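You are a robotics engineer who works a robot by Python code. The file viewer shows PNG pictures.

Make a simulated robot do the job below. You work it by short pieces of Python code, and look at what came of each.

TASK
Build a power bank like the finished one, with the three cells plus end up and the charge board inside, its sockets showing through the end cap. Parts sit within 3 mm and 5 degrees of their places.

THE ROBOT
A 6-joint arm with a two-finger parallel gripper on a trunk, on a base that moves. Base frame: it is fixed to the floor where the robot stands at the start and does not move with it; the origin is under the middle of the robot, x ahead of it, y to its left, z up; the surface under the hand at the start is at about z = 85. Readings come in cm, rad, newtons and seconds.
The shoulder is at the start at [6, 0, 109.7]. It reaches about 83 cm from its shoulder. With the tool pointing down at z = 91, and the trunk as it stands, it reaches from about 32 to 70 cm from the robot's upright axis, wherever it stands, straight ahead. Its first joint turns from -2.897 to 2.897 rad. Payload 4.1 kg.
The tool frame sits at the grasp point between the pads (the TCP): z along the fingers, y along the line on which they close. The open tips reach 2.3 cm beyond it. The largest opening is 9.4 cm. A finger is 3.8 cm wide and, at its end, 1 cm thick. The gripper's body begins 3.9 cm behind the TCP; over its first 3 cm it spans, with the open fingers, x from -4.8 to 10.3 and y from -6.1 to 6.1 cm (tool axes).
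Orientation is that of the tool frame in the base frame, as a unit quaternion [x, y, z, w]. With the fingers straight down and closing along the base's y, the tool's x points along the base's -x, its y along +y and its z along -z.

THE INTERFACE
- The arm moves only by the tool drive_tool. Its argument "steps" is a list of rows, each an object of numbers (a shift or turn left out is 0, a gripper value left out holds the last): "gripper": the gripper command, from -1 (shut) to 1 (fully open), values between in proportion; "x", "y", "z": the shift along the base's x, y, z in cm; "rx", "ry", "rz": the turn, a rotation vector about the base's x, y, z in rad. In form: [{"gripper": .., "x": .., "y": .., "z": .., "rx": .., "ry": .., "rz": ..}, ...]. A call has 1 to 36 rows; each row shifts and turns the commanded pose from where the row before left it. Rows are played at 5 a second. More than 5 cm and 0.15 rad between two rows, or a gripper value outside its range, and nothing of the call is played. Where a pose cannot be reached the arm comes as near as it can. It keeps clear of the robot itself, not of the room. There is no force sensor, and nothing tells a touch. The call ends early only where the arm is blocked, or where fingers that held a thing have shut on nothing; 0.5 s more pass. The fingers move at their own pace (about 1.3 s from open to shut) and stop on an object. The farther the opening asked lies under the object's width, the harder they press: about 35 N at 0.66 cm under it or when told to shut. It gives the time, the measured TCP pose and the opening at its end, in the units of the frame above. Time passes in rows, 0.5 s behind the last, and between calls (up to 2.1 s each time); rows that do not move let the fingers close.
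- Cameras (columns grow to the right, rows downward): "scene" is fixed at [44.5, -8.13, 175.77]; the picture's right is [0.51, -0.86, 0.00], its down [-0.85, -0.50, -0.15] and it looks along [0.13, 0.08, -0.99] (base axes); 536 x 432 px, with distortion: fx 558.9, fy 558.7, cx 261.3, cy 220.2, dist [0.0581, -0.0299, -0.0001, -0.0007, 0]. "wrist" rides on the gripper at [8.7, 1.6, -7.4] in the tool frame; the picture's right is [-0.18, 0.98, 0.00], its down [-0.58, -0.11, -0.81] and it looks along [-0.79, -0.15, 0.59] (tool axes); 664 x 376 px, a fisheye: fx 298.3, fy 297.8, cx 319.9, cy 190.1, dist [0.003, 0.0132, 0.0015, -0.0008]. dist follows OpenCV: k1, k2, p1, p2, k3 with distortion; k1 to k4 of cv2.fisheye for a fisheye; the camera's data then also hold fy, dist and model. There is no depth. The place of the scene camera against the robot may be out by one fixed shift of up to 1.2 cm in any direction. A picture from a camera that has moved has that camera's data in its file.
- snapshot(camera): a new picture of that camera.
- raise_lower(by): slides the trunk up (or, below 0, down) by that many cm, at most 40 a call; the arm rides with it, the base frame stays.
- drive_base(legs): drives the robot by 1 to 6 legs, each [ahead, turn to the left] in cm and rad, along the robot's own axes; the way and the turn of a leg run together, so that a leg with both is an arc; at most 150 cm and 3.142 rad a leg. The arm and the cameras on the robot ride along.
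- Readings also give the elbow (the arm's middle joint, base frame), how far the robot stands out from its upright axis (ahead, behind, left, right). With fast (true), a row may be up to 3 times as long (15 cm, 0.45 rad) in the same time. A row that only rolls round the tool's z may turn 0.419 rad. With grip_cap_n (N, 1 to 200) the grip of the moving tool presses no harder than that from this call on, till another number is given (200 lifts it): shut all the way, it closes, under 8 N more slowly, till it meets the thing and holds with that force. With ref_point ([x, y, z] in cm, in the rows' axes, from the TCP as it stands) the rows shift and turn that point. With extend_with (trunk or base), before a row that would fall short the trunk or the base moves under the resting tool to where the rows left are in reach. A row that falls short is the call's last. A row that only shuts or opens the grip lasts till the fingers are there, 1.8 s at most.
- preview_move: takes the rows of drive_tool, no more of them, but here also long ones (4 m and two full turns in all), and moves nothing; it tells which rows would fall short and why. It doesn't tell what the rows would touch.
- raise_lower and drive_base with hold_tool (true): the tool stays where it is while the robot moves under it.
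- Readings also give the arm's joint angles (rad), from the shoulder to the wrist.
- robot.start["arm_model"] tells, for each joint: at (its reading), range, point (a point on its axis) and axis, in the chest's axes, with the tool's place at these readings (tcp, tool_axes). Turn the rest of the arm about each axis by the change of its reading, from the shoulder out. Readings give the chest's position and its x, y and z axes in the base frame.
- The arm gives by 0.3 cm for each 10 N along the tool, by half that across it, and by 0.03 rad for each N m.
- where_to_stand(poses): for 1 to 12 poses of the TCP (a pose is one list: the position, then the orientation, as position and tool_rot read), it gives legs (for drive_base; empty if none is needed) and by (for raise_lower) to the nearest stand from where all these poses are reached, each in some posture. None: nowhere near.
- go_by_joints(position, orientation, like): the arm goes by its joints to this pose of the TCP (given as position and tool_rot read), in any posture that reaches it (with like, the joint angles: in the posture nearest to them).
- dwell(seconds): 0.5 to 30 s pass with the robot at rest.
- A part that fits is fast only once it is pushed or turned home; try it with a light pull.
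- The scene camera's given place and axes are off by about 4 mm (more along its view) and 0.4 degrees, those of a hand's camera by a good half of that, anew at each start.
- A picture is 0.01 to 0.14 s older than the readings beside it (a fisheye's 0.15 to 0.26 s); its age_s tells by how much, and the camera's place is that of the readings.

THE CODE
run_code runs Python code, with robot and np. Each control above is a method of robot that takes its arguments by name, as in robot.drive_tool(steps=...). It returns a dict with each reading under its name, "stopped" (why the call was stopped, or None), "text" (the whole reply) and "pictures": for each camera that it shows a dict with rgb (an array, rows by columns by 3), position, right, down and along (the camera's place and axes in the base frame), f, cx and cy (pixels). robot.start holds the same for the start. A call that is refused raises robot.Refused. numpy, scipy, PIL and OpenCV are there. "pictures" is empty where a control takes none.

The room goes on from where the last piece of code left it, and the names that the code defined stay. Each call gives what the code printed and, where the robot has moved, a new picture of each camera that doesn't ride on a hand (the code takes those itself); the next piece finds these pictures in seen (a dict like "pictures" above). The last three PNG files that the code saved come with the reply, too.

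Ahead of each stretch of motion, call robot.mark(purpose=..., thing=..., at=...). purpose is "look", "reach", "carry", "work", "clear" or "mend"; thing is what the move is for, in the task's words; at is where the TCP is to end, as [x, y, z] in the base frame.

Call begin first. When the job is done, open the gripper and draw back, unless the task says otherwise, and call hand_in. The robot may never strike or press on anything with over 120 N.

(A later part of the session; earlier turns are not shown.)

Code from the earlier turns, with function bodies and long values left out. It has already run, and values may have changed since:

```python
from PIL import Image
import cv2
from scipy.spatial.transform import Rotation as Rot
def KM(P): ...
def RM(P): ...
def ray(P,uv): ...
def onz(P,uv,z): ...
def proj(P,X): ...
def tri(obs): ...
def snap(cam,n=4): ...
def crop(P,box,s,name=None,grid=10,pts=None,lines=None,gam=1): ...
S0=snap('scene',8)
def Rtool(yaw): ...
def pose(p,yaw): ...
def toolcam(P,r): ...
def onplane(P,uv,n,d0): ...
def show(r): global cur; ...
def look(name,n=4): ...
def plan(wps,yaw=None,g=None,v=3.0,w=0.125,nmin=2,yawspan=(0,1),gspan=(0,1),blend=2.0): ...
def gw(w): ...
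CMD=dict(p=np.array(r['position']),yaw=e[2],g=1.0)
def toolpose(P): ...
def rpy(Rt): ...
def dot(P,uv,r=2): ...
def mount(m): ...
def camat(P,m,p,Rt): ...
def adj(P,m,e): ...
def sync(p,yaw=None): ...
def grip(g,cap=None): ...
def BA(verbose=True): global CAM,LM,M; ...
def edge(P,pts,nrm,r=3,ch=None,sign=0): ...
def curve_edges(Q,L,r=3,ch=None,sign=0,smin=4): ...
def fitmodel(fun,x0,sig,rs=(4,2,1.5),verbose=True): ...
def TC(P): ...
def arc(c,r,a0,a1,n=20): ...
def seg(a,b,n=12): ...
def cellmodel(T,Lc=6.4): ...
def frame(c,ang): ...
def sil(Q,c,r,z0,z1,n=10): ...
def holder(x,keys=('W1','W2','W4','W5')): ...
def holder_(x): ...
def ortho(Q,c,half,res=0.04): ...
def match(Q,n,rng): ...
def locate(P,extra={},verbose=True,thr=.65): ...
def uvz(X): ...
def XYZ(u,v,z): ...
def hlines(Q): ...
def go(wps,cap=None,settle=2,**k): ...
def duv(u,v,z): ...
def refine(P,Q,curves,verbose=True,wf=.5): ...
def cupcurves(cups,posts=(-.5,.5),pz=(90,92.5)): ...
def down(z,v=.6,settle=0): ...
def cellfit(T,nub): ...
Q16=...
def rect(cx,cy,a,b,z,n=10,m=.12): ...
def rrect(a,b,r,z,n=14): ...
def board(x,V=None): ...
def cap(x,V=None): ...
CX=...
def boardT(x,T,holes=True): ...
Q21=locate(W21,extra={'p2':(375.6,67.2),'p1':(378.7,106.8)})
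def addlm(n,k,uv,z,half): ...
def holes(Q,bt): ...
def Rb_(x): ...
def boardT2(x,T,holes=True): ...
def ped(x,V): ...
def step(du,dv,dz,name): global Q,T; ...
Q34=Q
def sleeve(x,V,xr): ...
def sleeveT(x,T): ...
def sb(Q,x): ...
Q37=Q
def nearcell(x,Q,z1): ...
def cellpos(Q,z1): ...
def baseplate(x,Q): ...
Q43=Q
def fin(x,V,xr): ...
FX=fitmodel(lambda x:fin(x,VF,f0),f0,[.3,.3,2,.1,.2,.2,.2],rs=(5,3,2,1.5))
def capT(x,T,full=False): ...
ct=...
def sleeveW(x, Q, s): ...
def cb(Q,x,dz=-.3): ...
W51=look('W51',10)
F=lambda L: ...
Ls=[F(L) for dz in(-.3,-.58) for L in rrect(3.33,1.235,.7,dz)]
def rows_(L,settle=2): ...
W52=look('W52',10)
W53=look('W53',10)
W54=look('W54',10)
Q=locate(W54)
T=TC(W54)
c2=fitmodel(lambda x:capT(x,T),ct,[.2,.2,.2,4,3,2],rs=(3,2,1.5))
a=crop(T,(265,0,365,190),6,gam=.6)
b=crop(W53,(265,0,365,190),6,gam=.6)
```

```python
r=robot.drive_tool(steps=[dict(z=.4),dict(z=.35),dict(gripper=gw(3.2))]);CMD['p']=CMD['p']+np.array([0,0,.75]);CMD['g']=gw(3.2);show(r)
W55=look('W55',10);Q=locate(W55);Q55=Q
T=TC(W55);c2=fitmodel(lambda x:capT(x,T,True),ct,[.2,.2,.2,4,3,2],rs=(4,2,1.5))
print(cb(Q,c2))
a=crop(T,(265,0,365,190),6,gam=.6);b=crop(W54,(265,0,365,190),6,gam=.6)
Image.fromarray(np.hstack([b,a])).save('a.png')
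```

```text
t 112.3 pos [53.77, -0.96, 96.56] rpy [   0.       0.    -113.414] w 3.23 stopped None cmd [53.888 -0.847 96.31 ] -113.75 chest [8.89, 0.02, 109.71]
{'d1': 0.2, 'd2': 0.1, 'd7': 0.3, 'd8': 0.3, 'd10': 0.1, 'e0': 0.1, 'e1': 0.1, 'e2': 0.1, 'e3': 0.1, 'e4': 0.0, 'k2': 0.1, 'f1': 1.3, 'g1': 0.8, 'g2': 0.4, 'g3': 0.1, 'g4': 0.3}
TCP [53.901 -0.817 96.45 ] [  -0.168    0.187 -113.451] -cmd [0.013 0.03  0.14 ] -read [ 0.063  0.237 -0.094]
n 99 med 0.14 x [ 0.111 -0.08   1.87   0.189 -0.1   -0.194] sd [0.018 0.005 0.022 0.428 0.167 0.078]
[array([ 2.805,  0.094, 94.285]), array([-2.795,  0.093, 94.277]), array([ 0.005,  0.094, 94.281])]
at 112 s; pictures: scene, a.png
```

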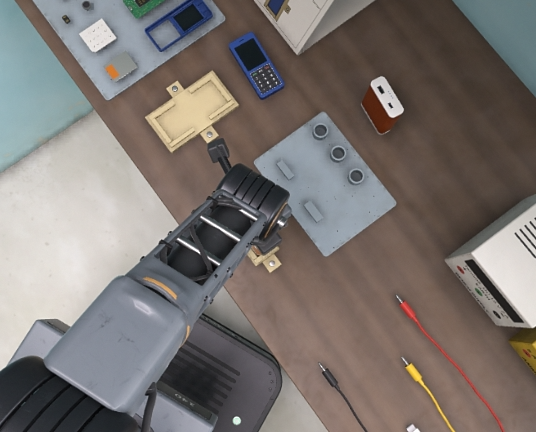

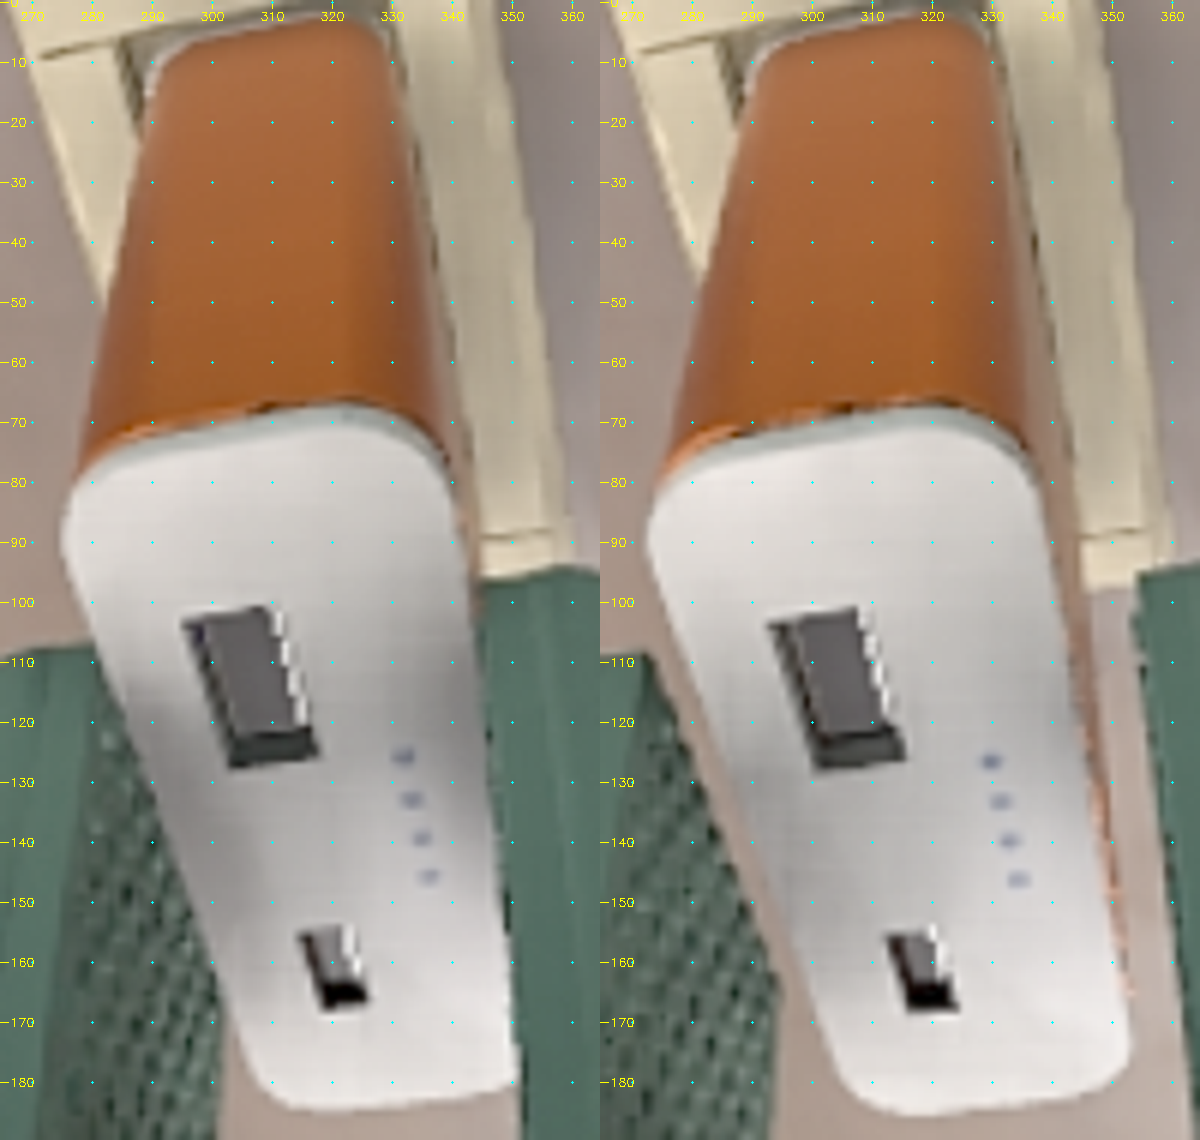

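```python
robot.mark(purpose='work',thing='end cap',at=[53.85,-0.7,96.7])
def rowsg(L,settle=2):
    rows=[]
    for d in L:
        q=duv(*d[:3]);row=dict(x=float(q[0]),y=float(q[1]),z=float(q[2]));CMD['p']=CMD['p']+q
        if len(d)>3: row['gripper']=CMD['g']=float(d[3])
        rows.append(row)
    r=robot.drive_tool(steps=rows+[dict(x=0.)]*settle);show(r);return r
rowsg([(.04,-.03,.5),(.05,-.04,.5),(0,0,.1,gw(2.6)),(0,0,0,gw(1.3)),(0,0,-.4),(0,0,-.35),(0,-.02,-.35),(0,-.02,-.35),(0,-.02,-.35),(0,0,-.35)])
W56=look('W56',10);Q=locate(W56);Q56=Q
a=crop(W56,(265,0,365,190),6,gam=.6);b=crop(W55,(265,0,365,190),6,gam=.6)
Image.fromarray(np.hstack([b,a])).save('a.png')
```

```text
t 115.2 pos [53.82, -0.85, 96.95] rpy [   0.381    0.161 -113.255] w 1.34 stopped None cmd [53.804 -0.713 95.26 ] -113.75 chest [8.73, 0.03, 109.75]
{'d1': 0.1, 'd2': 0.1, 'd7': 0.3, 'd8': 0.0, 'd10': 0.1, 'e0': 0.0, 'e1': 0.1, 'e2': 0.0, 'e3': 0.1, 'k2': 0.1, 'f1': 0.4, 'g1': 0.4, 'g2': 0.1, 'g3': 0.1, 'g4': 0.1}
TCP [53.821 -0.633 96.898] [   0.469    0.349 -113.539] -cmd [0.017 0.08  1.638] -read [0.158 0.289 0.079]
at 115 s; pictures: scene, a.png
```

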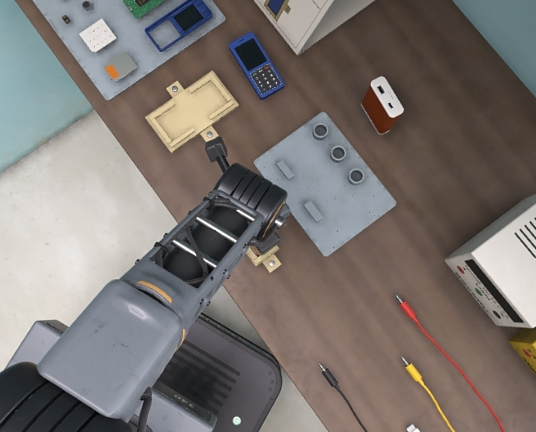

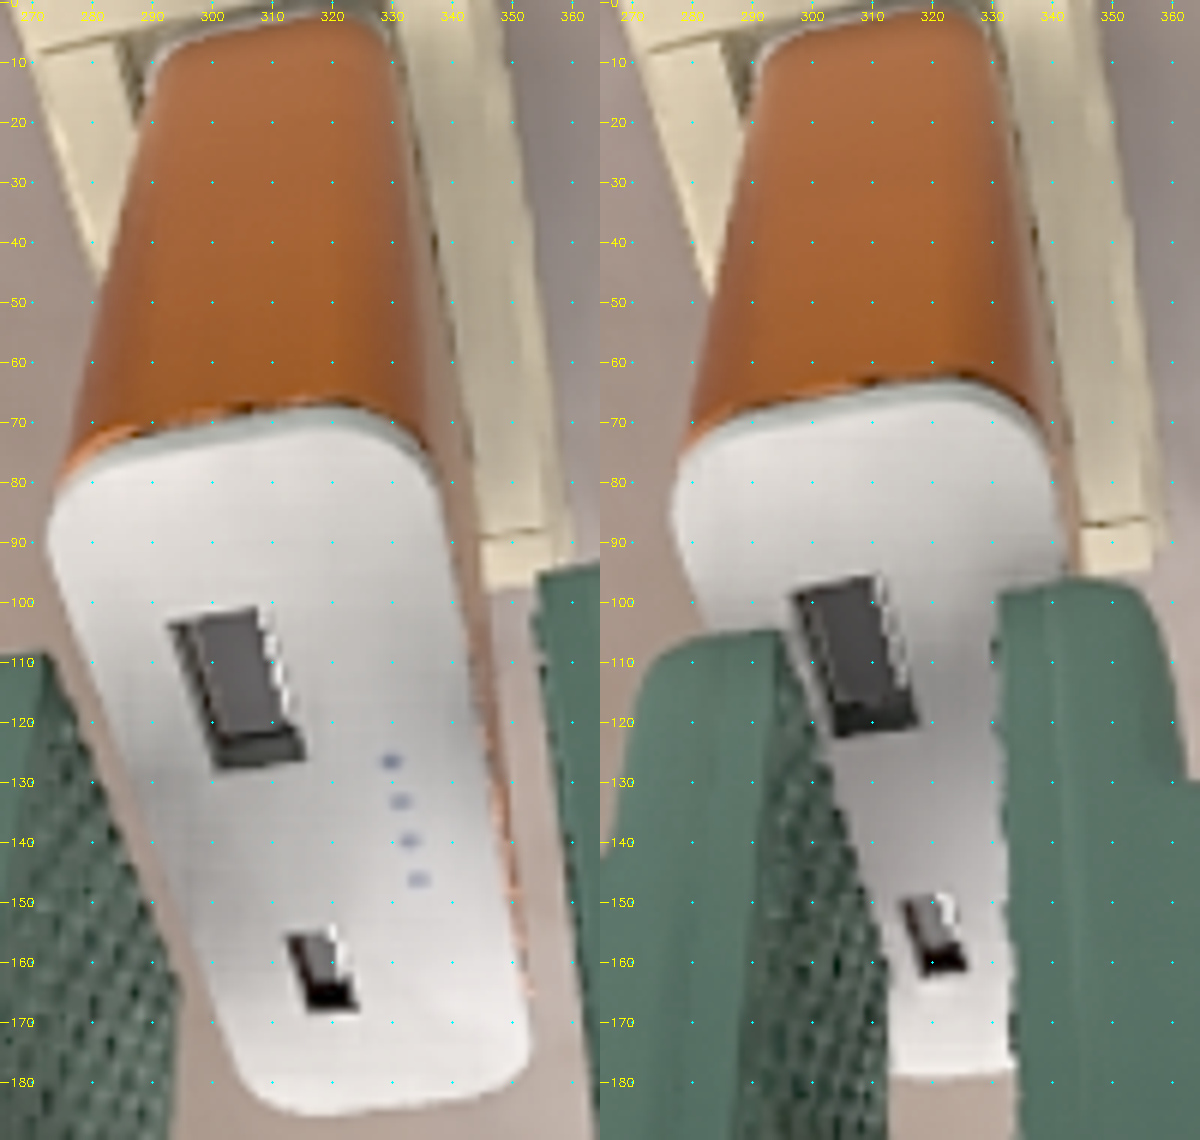

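```python
FF=frame(FX[:2],FX[2]+180)
def win(z): return [FF(L) for L in rect(CX[8],CX[9],CX[10],CX[11],z,4,0)+rect(CX[12],CX[9],CX[13],CX[14],z,4,0)]
ims=[]
for q in(Q16,Q21,Q37):
    c=proj(q,FF((CX[8],CX[9],FX[6])))[0].astype(int);box=(c[0]-16,c[1]-13,c[0]+16,c[1]+13)
    d=np.array(FF((CX[8],CX[9],FX[6])))-q['position'];print(Rot.from_euler('z',-FX[2],degrees=True).apply(d))
    ims.append(np.vstack([crop(q,box,15,grid=0,gam=.6),crop(q,box,15,grid=0,gam=.6,lines=win(FX[6])+win(FX[6]-.3))]))
Image.fromarray(np.hstack(ims)).save('a.png')
a=crop(Q43,(305,155,360,230),10,gam=.7);b=crop(Q34,(305,120,360,195),10,gam=.7)
Image.fromarray(np.hstack([a,b])).save('b.png')
a=crop(W55,(285,92,335,175),11,gam=.6);b=crop(W56,(285,87,335,170),11,gam=.6)
Image.fromarray(np.hstack([a,b])).save('c.png')
```

```text
[ 9.713 -9.801 -5.108]
[ 16.517 -25.097 -10.62 ]
[ 19.52  -28.103 -15.718]
at 115 s; pictures: a.png, b.png, c.png
```

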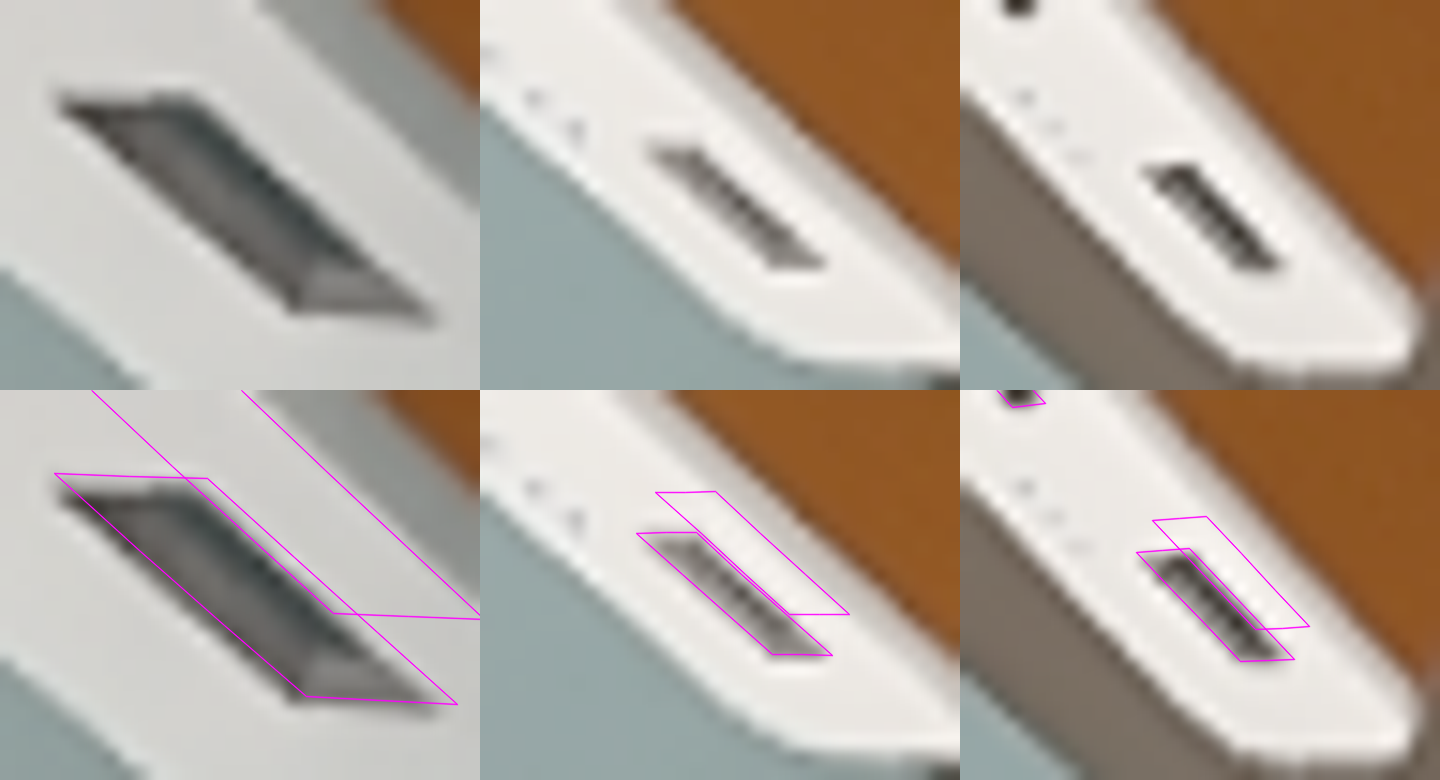

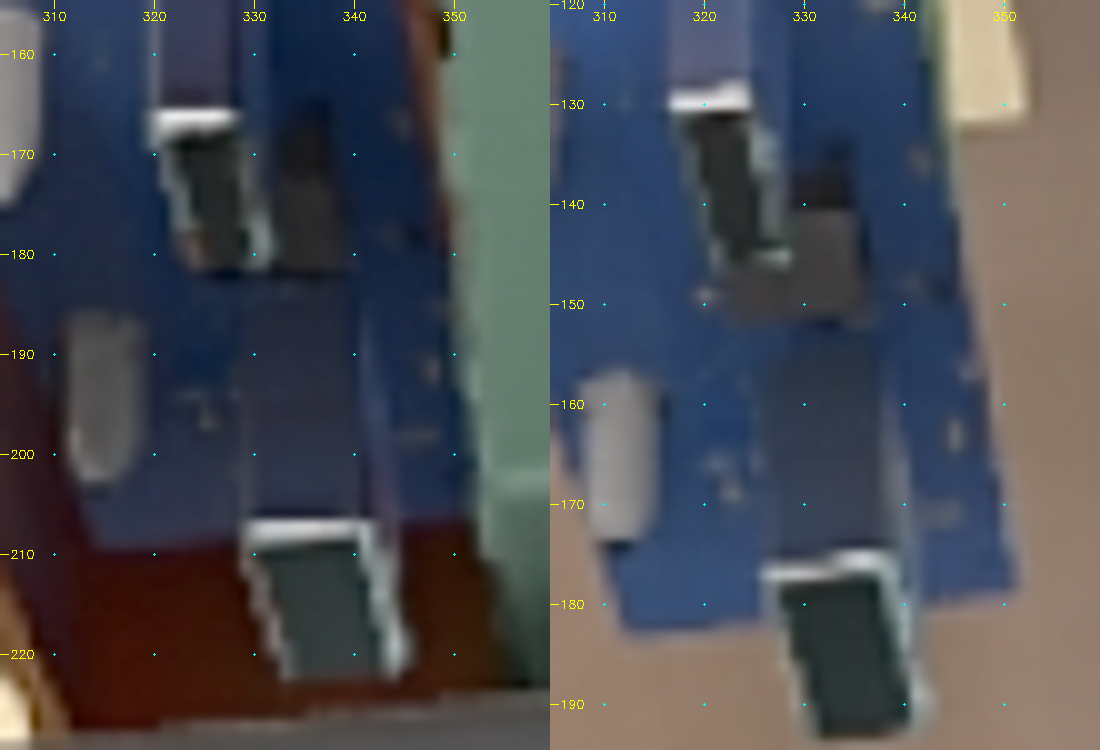

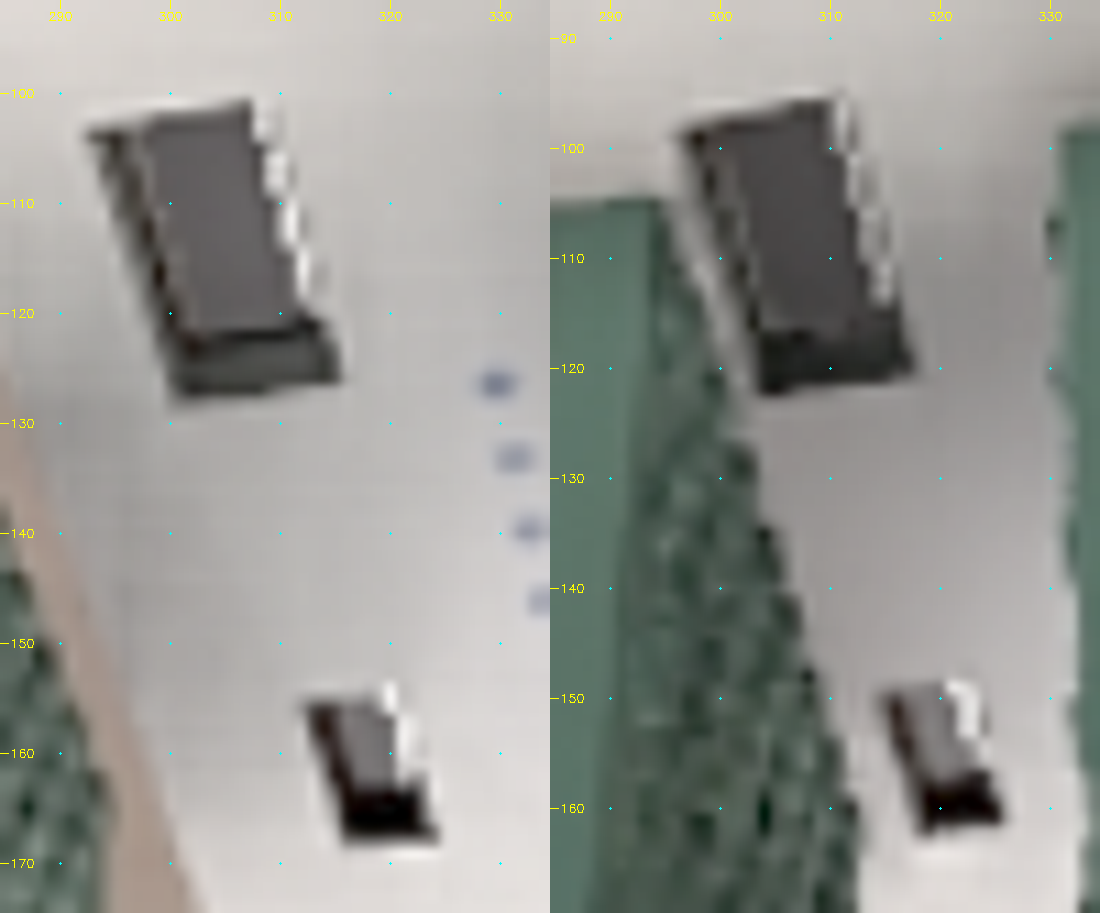

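```python
rowsg([(0,.02,.8),(0,.02,.7),(0,0,.3),(0,0,0,gw(3.1)),(0,0,-.3),(0,0,-.22)],settle=2)
W57=look('W57',10);T=TC(W57);c2=fitmodel(lambda x:capT(x,T,True),[0,0,2.08,0,0,-.2],[.2,.2,.2,4,3,2],rs=(4,2,1.5))
Q=locate(W57);print(cb(Q,c2))
crop(W57,(265,0,365,190),6,'a.png',gam=.6)
```

```text
t 117.3 pos [53.73, -1.03, 96.71] rpy [   0.191   -0.126 -113.256] w 3.14 stopped None cmd [53.841 -0.729 96.54 ] -113.75 chest [8.97, -0.05, 109.57]
n 100 med 0.18 x [ 0.054 -0.005  2.118  0.311 -0.081 -0.241] sd [0.018 0.004 0.022 0.438 0.176 0.085]
{'d1': 0.0, 'd2': 0.1, 'd7': 0.3, 'd8': 0.1, 'd10': 0.1, 'e0': 0.2, 'e1': 0.1, 'e2': 0.1, 'e3': 0.1, 'e4': 0.0, 'k2': 0.1, 'f1': 0.2, 'g1': 0.2, 'g2': 0.3, 'g3': 0.1, 'g4': 0.2}
TCP [53.833 -0.667 96.766] [  -0.076    0.256 -113.508] -cmd [-0.007  0.062  0.226] -read [0.059 0.234 0.06 ]
[array([ 2.864,  0.051, 94.357]), array([-2.736,  0.049, 94.34 ]), array([ 0.064,  0.05 , 94.348])]
at 117 s; pictures: scene, a.png
```

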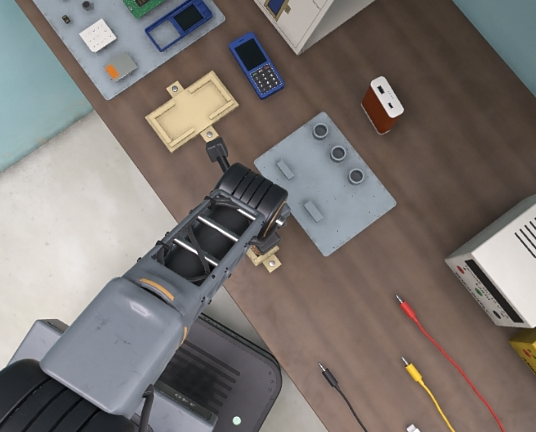

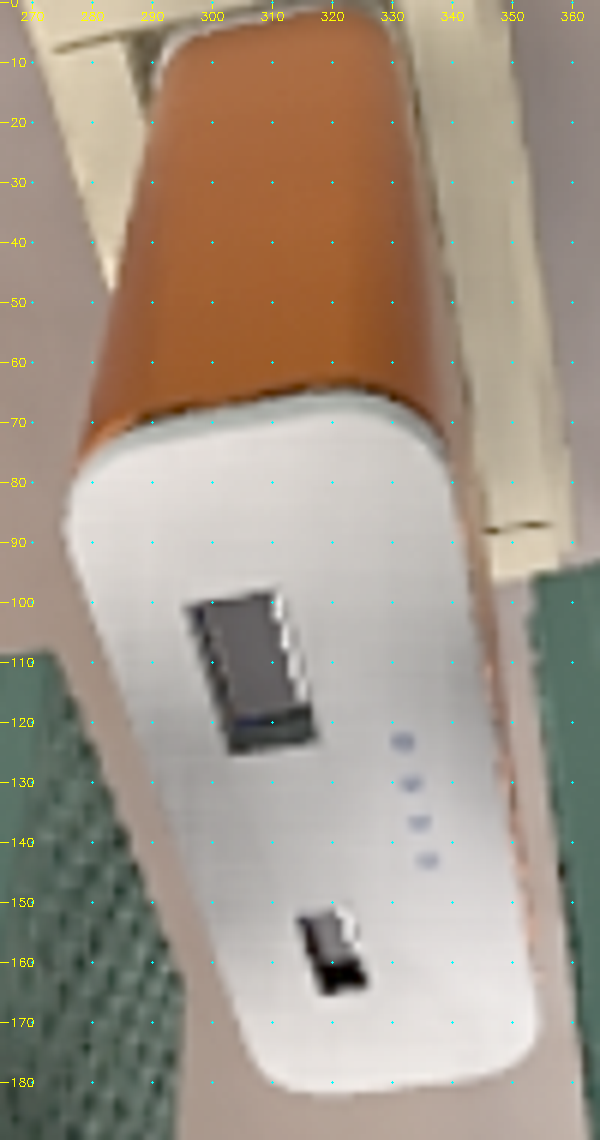

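```python
rowsg([(0,0,-.09,gw(2.8)),(0,0,0,-1)],settle=0)
W58=look('W58',10)
rowsg([(0,0,.2),(0,0,.2)])
W59=look('W59',10);T=TC(W59);c2=fitmodel(lambda x:capT(x,T),[0.05,0,2.03,0,0,-.2],[.2,.2,.2,4,3,2],rs=(4,2,1.5))
Q=locate(W59);print(cb(Q,c2))
Image.fromarray(np.hstack([crop(P,(265,0,365,190),6,gam=.6) for P in(W58,W59)])).save('a.png')
```

```text
t 118.1 pos [53.76, -0.94, 96.59] rpy [   0.191   -0.126 -113.256] w 2.45 stopped None cmd [53.841 -0.729 96.45 ] -113.75 chest [8.98, -0.06, 109.57]
t 119.0 pos [53.87, -0.95, 96.93] rpy [   0.033   -0.159 -113.256] w 2.44 stopped None cmd [53.841 -0.729 96.85 ] -113.75 chest [8.97, -0.06, 109.57]
n 83 med 0.17 x [ 0.164  0.01   1.911 -0.798  0.248 -0.078] sd [0.032 0.009 0.04  0.581 0.282 0.117]
{'d1': 0.0, 'd2': 0.1, 'd7': 0.2, 'd8': 0.2, 'e0': 0.2, 'e1': 0.1, 'e2': 0.1, 'e3': 0.2, 'e4': 0.1, 'k2': 0.1, 'f1': 0.0, 'g1': 0.4, 'g2': 0.1, 'g3': 0.1, 'g4': 0.2}
TCP [53.851 -0.658 96.866] [  -0.186    0.055 -113.464] -cmd [0.01  0.071 0.016] -read [ 0.097  0.161 -0.012]
[array([ 2.982,  0.086, 94.67 ]), array([-2.618,  0.073, 94.64 ]), array([ 0.182,  0.08 , 94.655])]
at 119 s; pictures: scene, a.png
```

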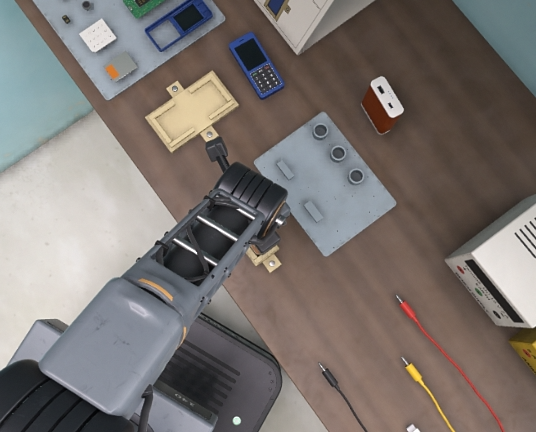

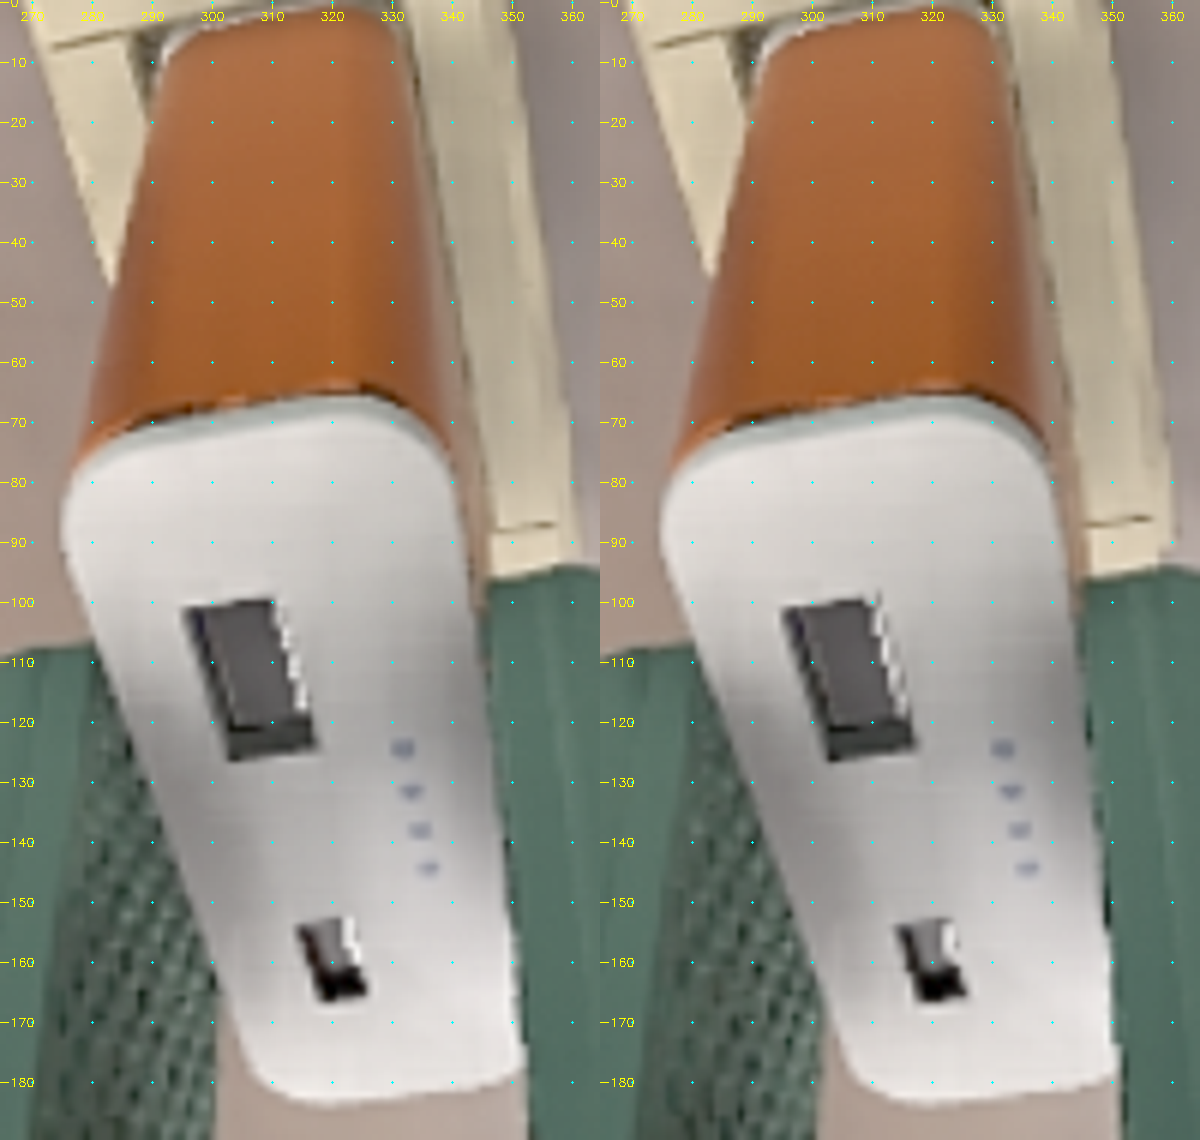

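```python
Q59=Q;Q58=locate(W58)
pts={'rim':XYZ(3.35,0,94.15),'socket':XYZ(.75,-.3,94.3),'foot':XYZ(3.35,0,86.35),'fix near':XYZ(3.45,-1.7,86.12),'fix far':XYZ(-3.45,1.7,86.12)}
for n,X in pts.items(): print(n,'shift if static',proj(Q59,X)-proj(Q58,X))
def sh(A,B,box):
    x0,y0,x1,y1=box;a=A['rgb'].astype(np.float32).mean(2);b=B['rgb'].astype(np.float32).mean(2)
    w=np.array([[1,0,x0],[0,1,y0]],np.float32);cc,w=cv2.findTransformECC(a[y0:y1,x0:x1],b,w,cv2.MOTION_TRANSLATION,(3,100,1e-5),None,3);return w[:,2]-(x0,y0),round(cc,3)
for n,b in {'fix near':(268,2,286,13),'fix far':(348,80,364,93),'foot':(292,1,328,12),'socketC':(316,156,324,164),'tray':(410,20,600,135),'left far':(20,60,100,140)}.items(): print(n,sh(W58,W59,b))
Image.fromarray(np.hstack([crop(P,(285,55,335,172),9,gam=.6) for P in(W56,W58,W59)])).save('a.png')
```

```text
{'d1': 0.1, 'd2': 0.1, 'd7': 0.3, 'd8': 0.2, 'd10': 0.1, 'e0': 0.1, 'e1': 0.1, 'e2': 0.1, 'e3': 0.1, 'k2': 0.1, 'f1': 2.1, 'g2': 0.2, 'g3': 0.1, 'g4': 0.1}
TCP [53.744 -0.717 96.543] [   0.093    0.165 -113.486] -cmd [-0.097  0.012 -0.307] -read [0.132 0.276 0.104]
rim shift if static [[-0.708 -1.78 ]]
socket shift if static [[-0.822 -3.002]]
foot shift if static [[ 0.03  -0.344]]
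fix near shift if static [[ 0.524 -0.46 ]]
fix far shift if static [[-0.585 -1.547]]
fix near (array([ 0.156, -0.297]), 0.97)
fix far (array([-0.258, -1.385]), 0.969)
foot (array([-0.011,  0.19 ]), 0.919)
socketC (array([0.093, 0.254]), 0.98)
tray (array([-1.767, -0.9  ]), 0.996)
left far (array([ 0.634, -1.104]), 0.999)
at 119 s; pictures: a.png
```

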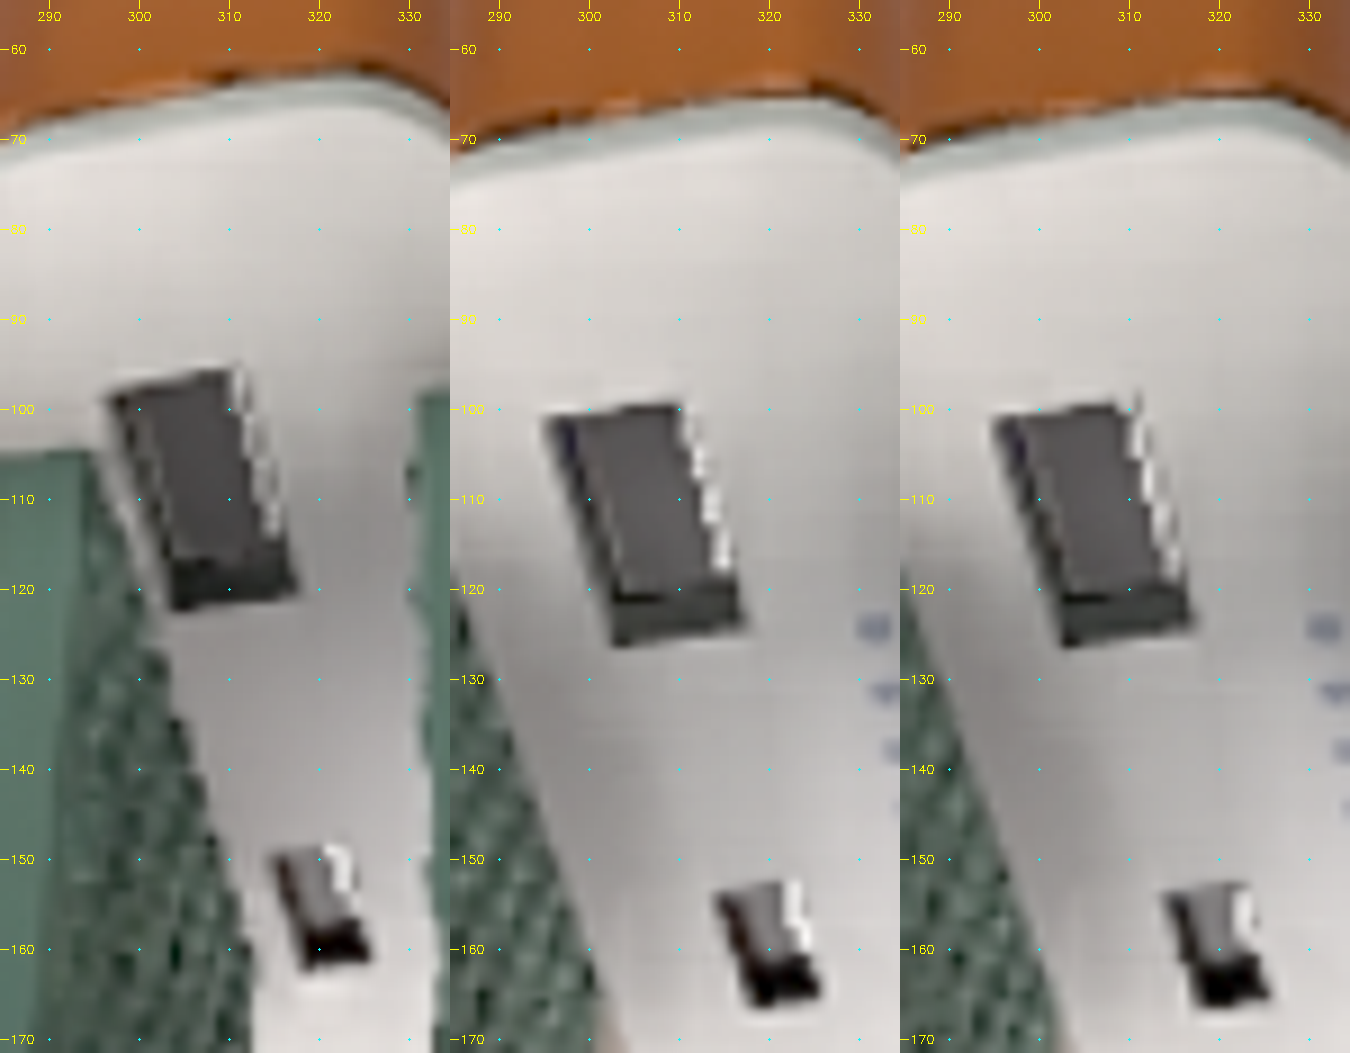

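```python
rowsg([(-.03,-.02,-.3),(-.03,-.02,-.3)],settle=0)
t=XYZ(6,-9,103)
robot.mark(purpose='clear',thing='power bank',at=[float(v) for v in t])
grip(gw(4.2))
p=CMD['p']
go([(p[0],p[1],101),t],g=gw(8),blend=2.2,v=2.6)
W60=look('W60',10);Q=locate(W60);Q60=Q
S9=dict(CAM['S0'],rgb=snap('scene',10)['rgb'])
Image.fromarray(np.hstack([crop(S9,(220,195,285,275),9),crop(S9,(350,62,415,142),9)])).save('a.png')
c=proj(Q,XYZ(0,0,90.5))[0].astype(int);print(c)
crop(Q,(c[0]-65,max(0,c[1]-65),c[0]+65,c[1]+65),8,'b.png',gam=.8,grid=0)
Image.fromarray(np.hstack([S0['rgb'],S9['rgb']])).save('c.png')
```

```text
t 119.6 pos [53.64, -0.89, 96.71] rpy [   0.254   -0.03  -113.256] w 2.44 stopped None cmd [53.78  -0.768 96.25 ] -113.75 chest [8.94, -0.05, 109.59]
t 120.4 pos [53.75, -0.78, 96.42] rpy [   0.254   -0.03  -113.256] w 4.21 stopped None cmd [53.78  -0.768 96.25 ] -113.75 chest [8.96, -0.05, 109.56]
10 rows
t 122.5 pos [47.73, 8.27, 103.24] rpy [  -0.159   -0.033 -113.414] w 8.04 stopped None cmd [ 47.878   8.423 103.   ] -113.75 chest [8.97, -0.05, 109.57]
{'d1': 0.0, 'd2': 0.1, 'd3': 0.1, 'd5': 0.7, 'd7': 0.3, 'd8': 0.1, 'e0': 0.1, 'e1': 0.1, 'e2': 0.2, 'e3': 0.2, 'k2': 0.4, 'g2': 0.1, 'g3': 0.2, 'g4': 0.2}
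TCP [ 47.733   8.406 103.07 ] [  -0.205    0.148 -113.534] -cmd [-0.145 -0.016  0.07 ] -read [0.088 0.056 0.062]
[441  89]
at 123 s; pictures: scene, a.png, b.png, c.png
```

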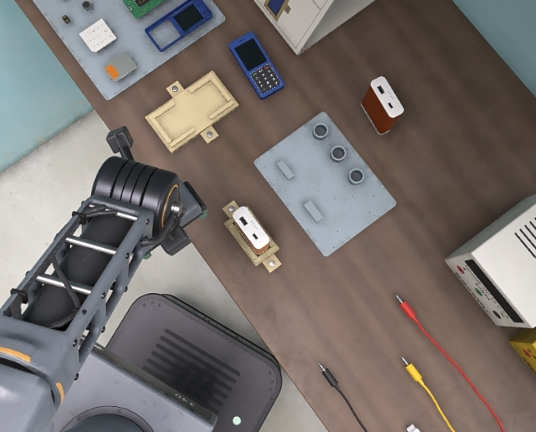

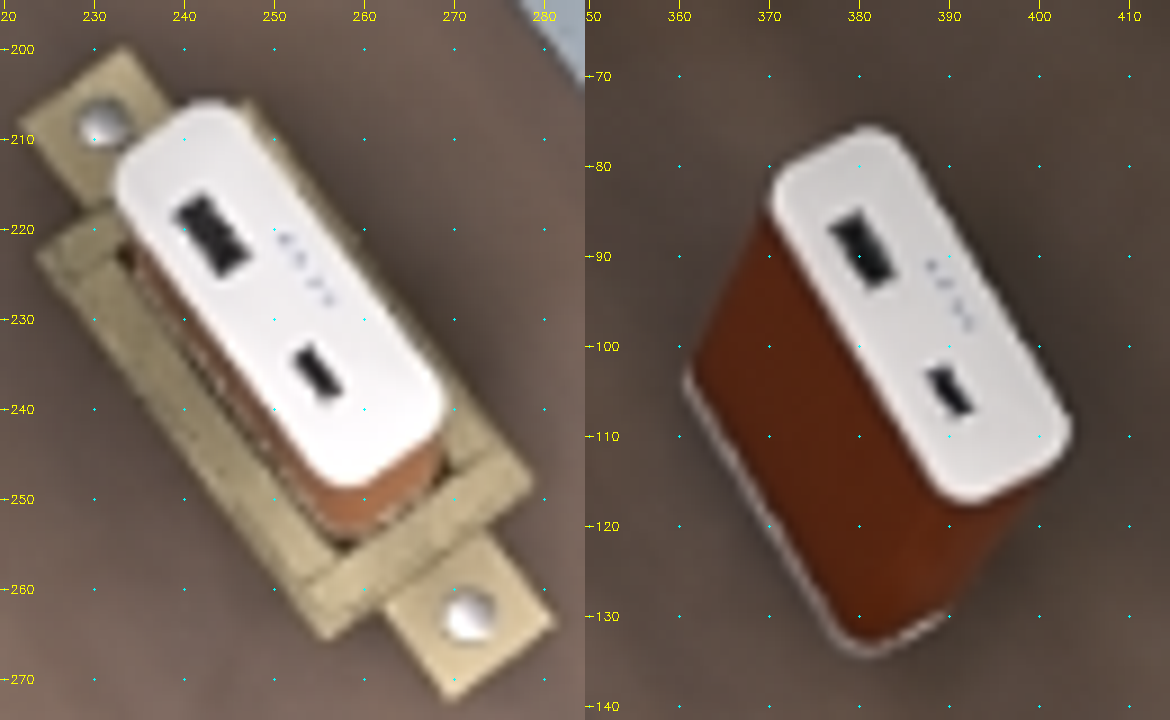

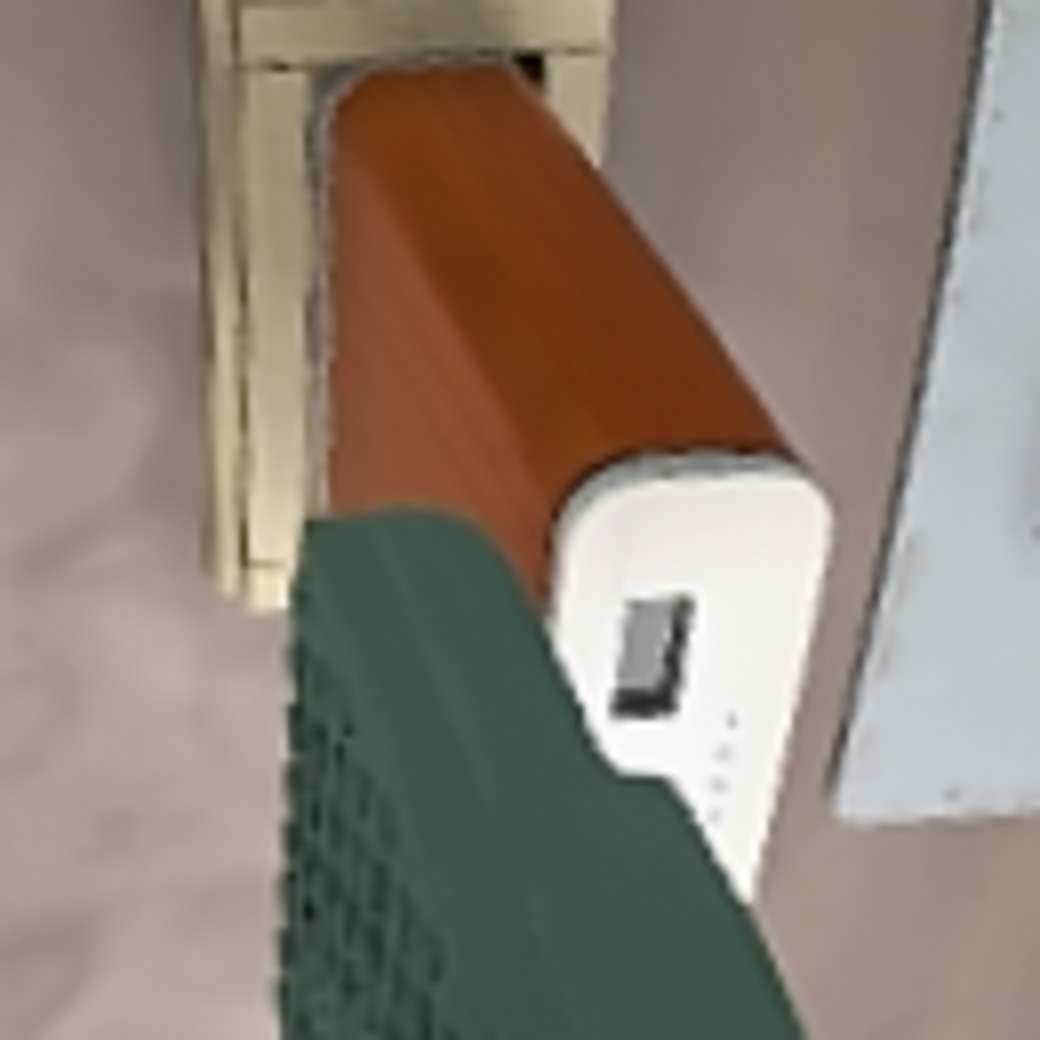

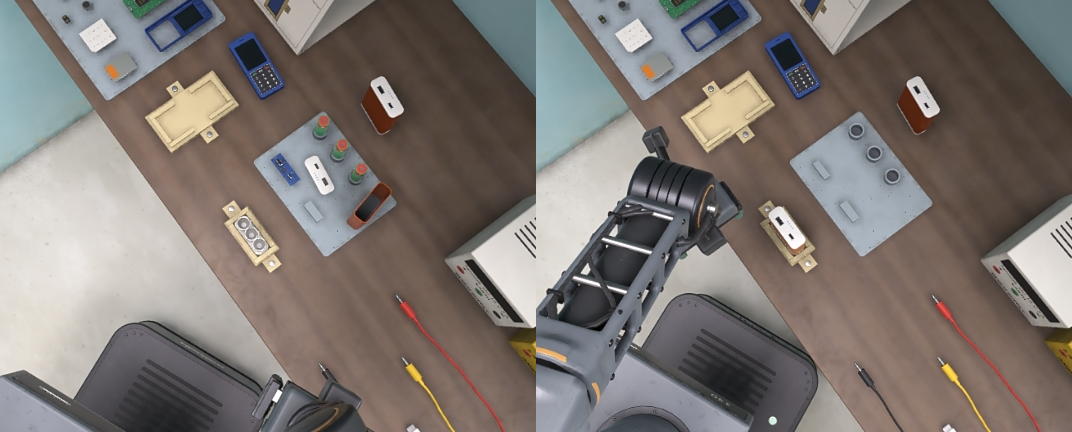

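```python
def mine(x,V,xr):
    F=frame(x[:2],x[2]);out=[]
    for Q in V:
        o=Rot.from_euler('z',-xr[2],degrees=True).apply(Q['position']-np.array([xr[0],xr[1],0]))
        for L in rrect(3.33,1.235,.7,0):
            tt=np.gradient(L,axis=0);n=np.c_[tt[:,1],-tt[:,0]];v=((o-L)[:,:2]*n).sum(1)>0
            if Q is Q60 and v.all() and len(L)>5: L=L[:4]
            Z=lambda z:F(L+np.array([0,0,z]))
            if v.all(): out+=[(Q,Z(x[3]),(1,0,-1)),(Q,Z(x[4]),(0,0,1))]
            elif not v.any() and (Q is not Q60 or L[:,0].max()>0): out.append((Q,Z(x[5])))
    return out
m0=[53.8,-.67,66.75,86.34,94.25,94.55]
mx=fitmodel(lambda x:mine(x,[Q60,S9],m0),m0,[.2,.2,1,.2,.2,.2],rs=(3,2,1.5))
print('base top to cap top: built',mx[5]-mx[3],'sample',FX[6]-FX[4],'centre',uvz([mx[0],mx[1],0]))
```

```text
n 100 med 0.17 x [53.875 -0.633 66.505 86.34  94.236 94.552] sd [0.008 0.012 0.202 0.03  0.021 0.022]
base top to cap top: built 8.211880680979817 sample 8.113068053815141 centre [0.047 0.085 0.   ]
at 123 s; pictures: none, as the robot has not moved
```

Request:
hand_in()

```text
Handed in.
```

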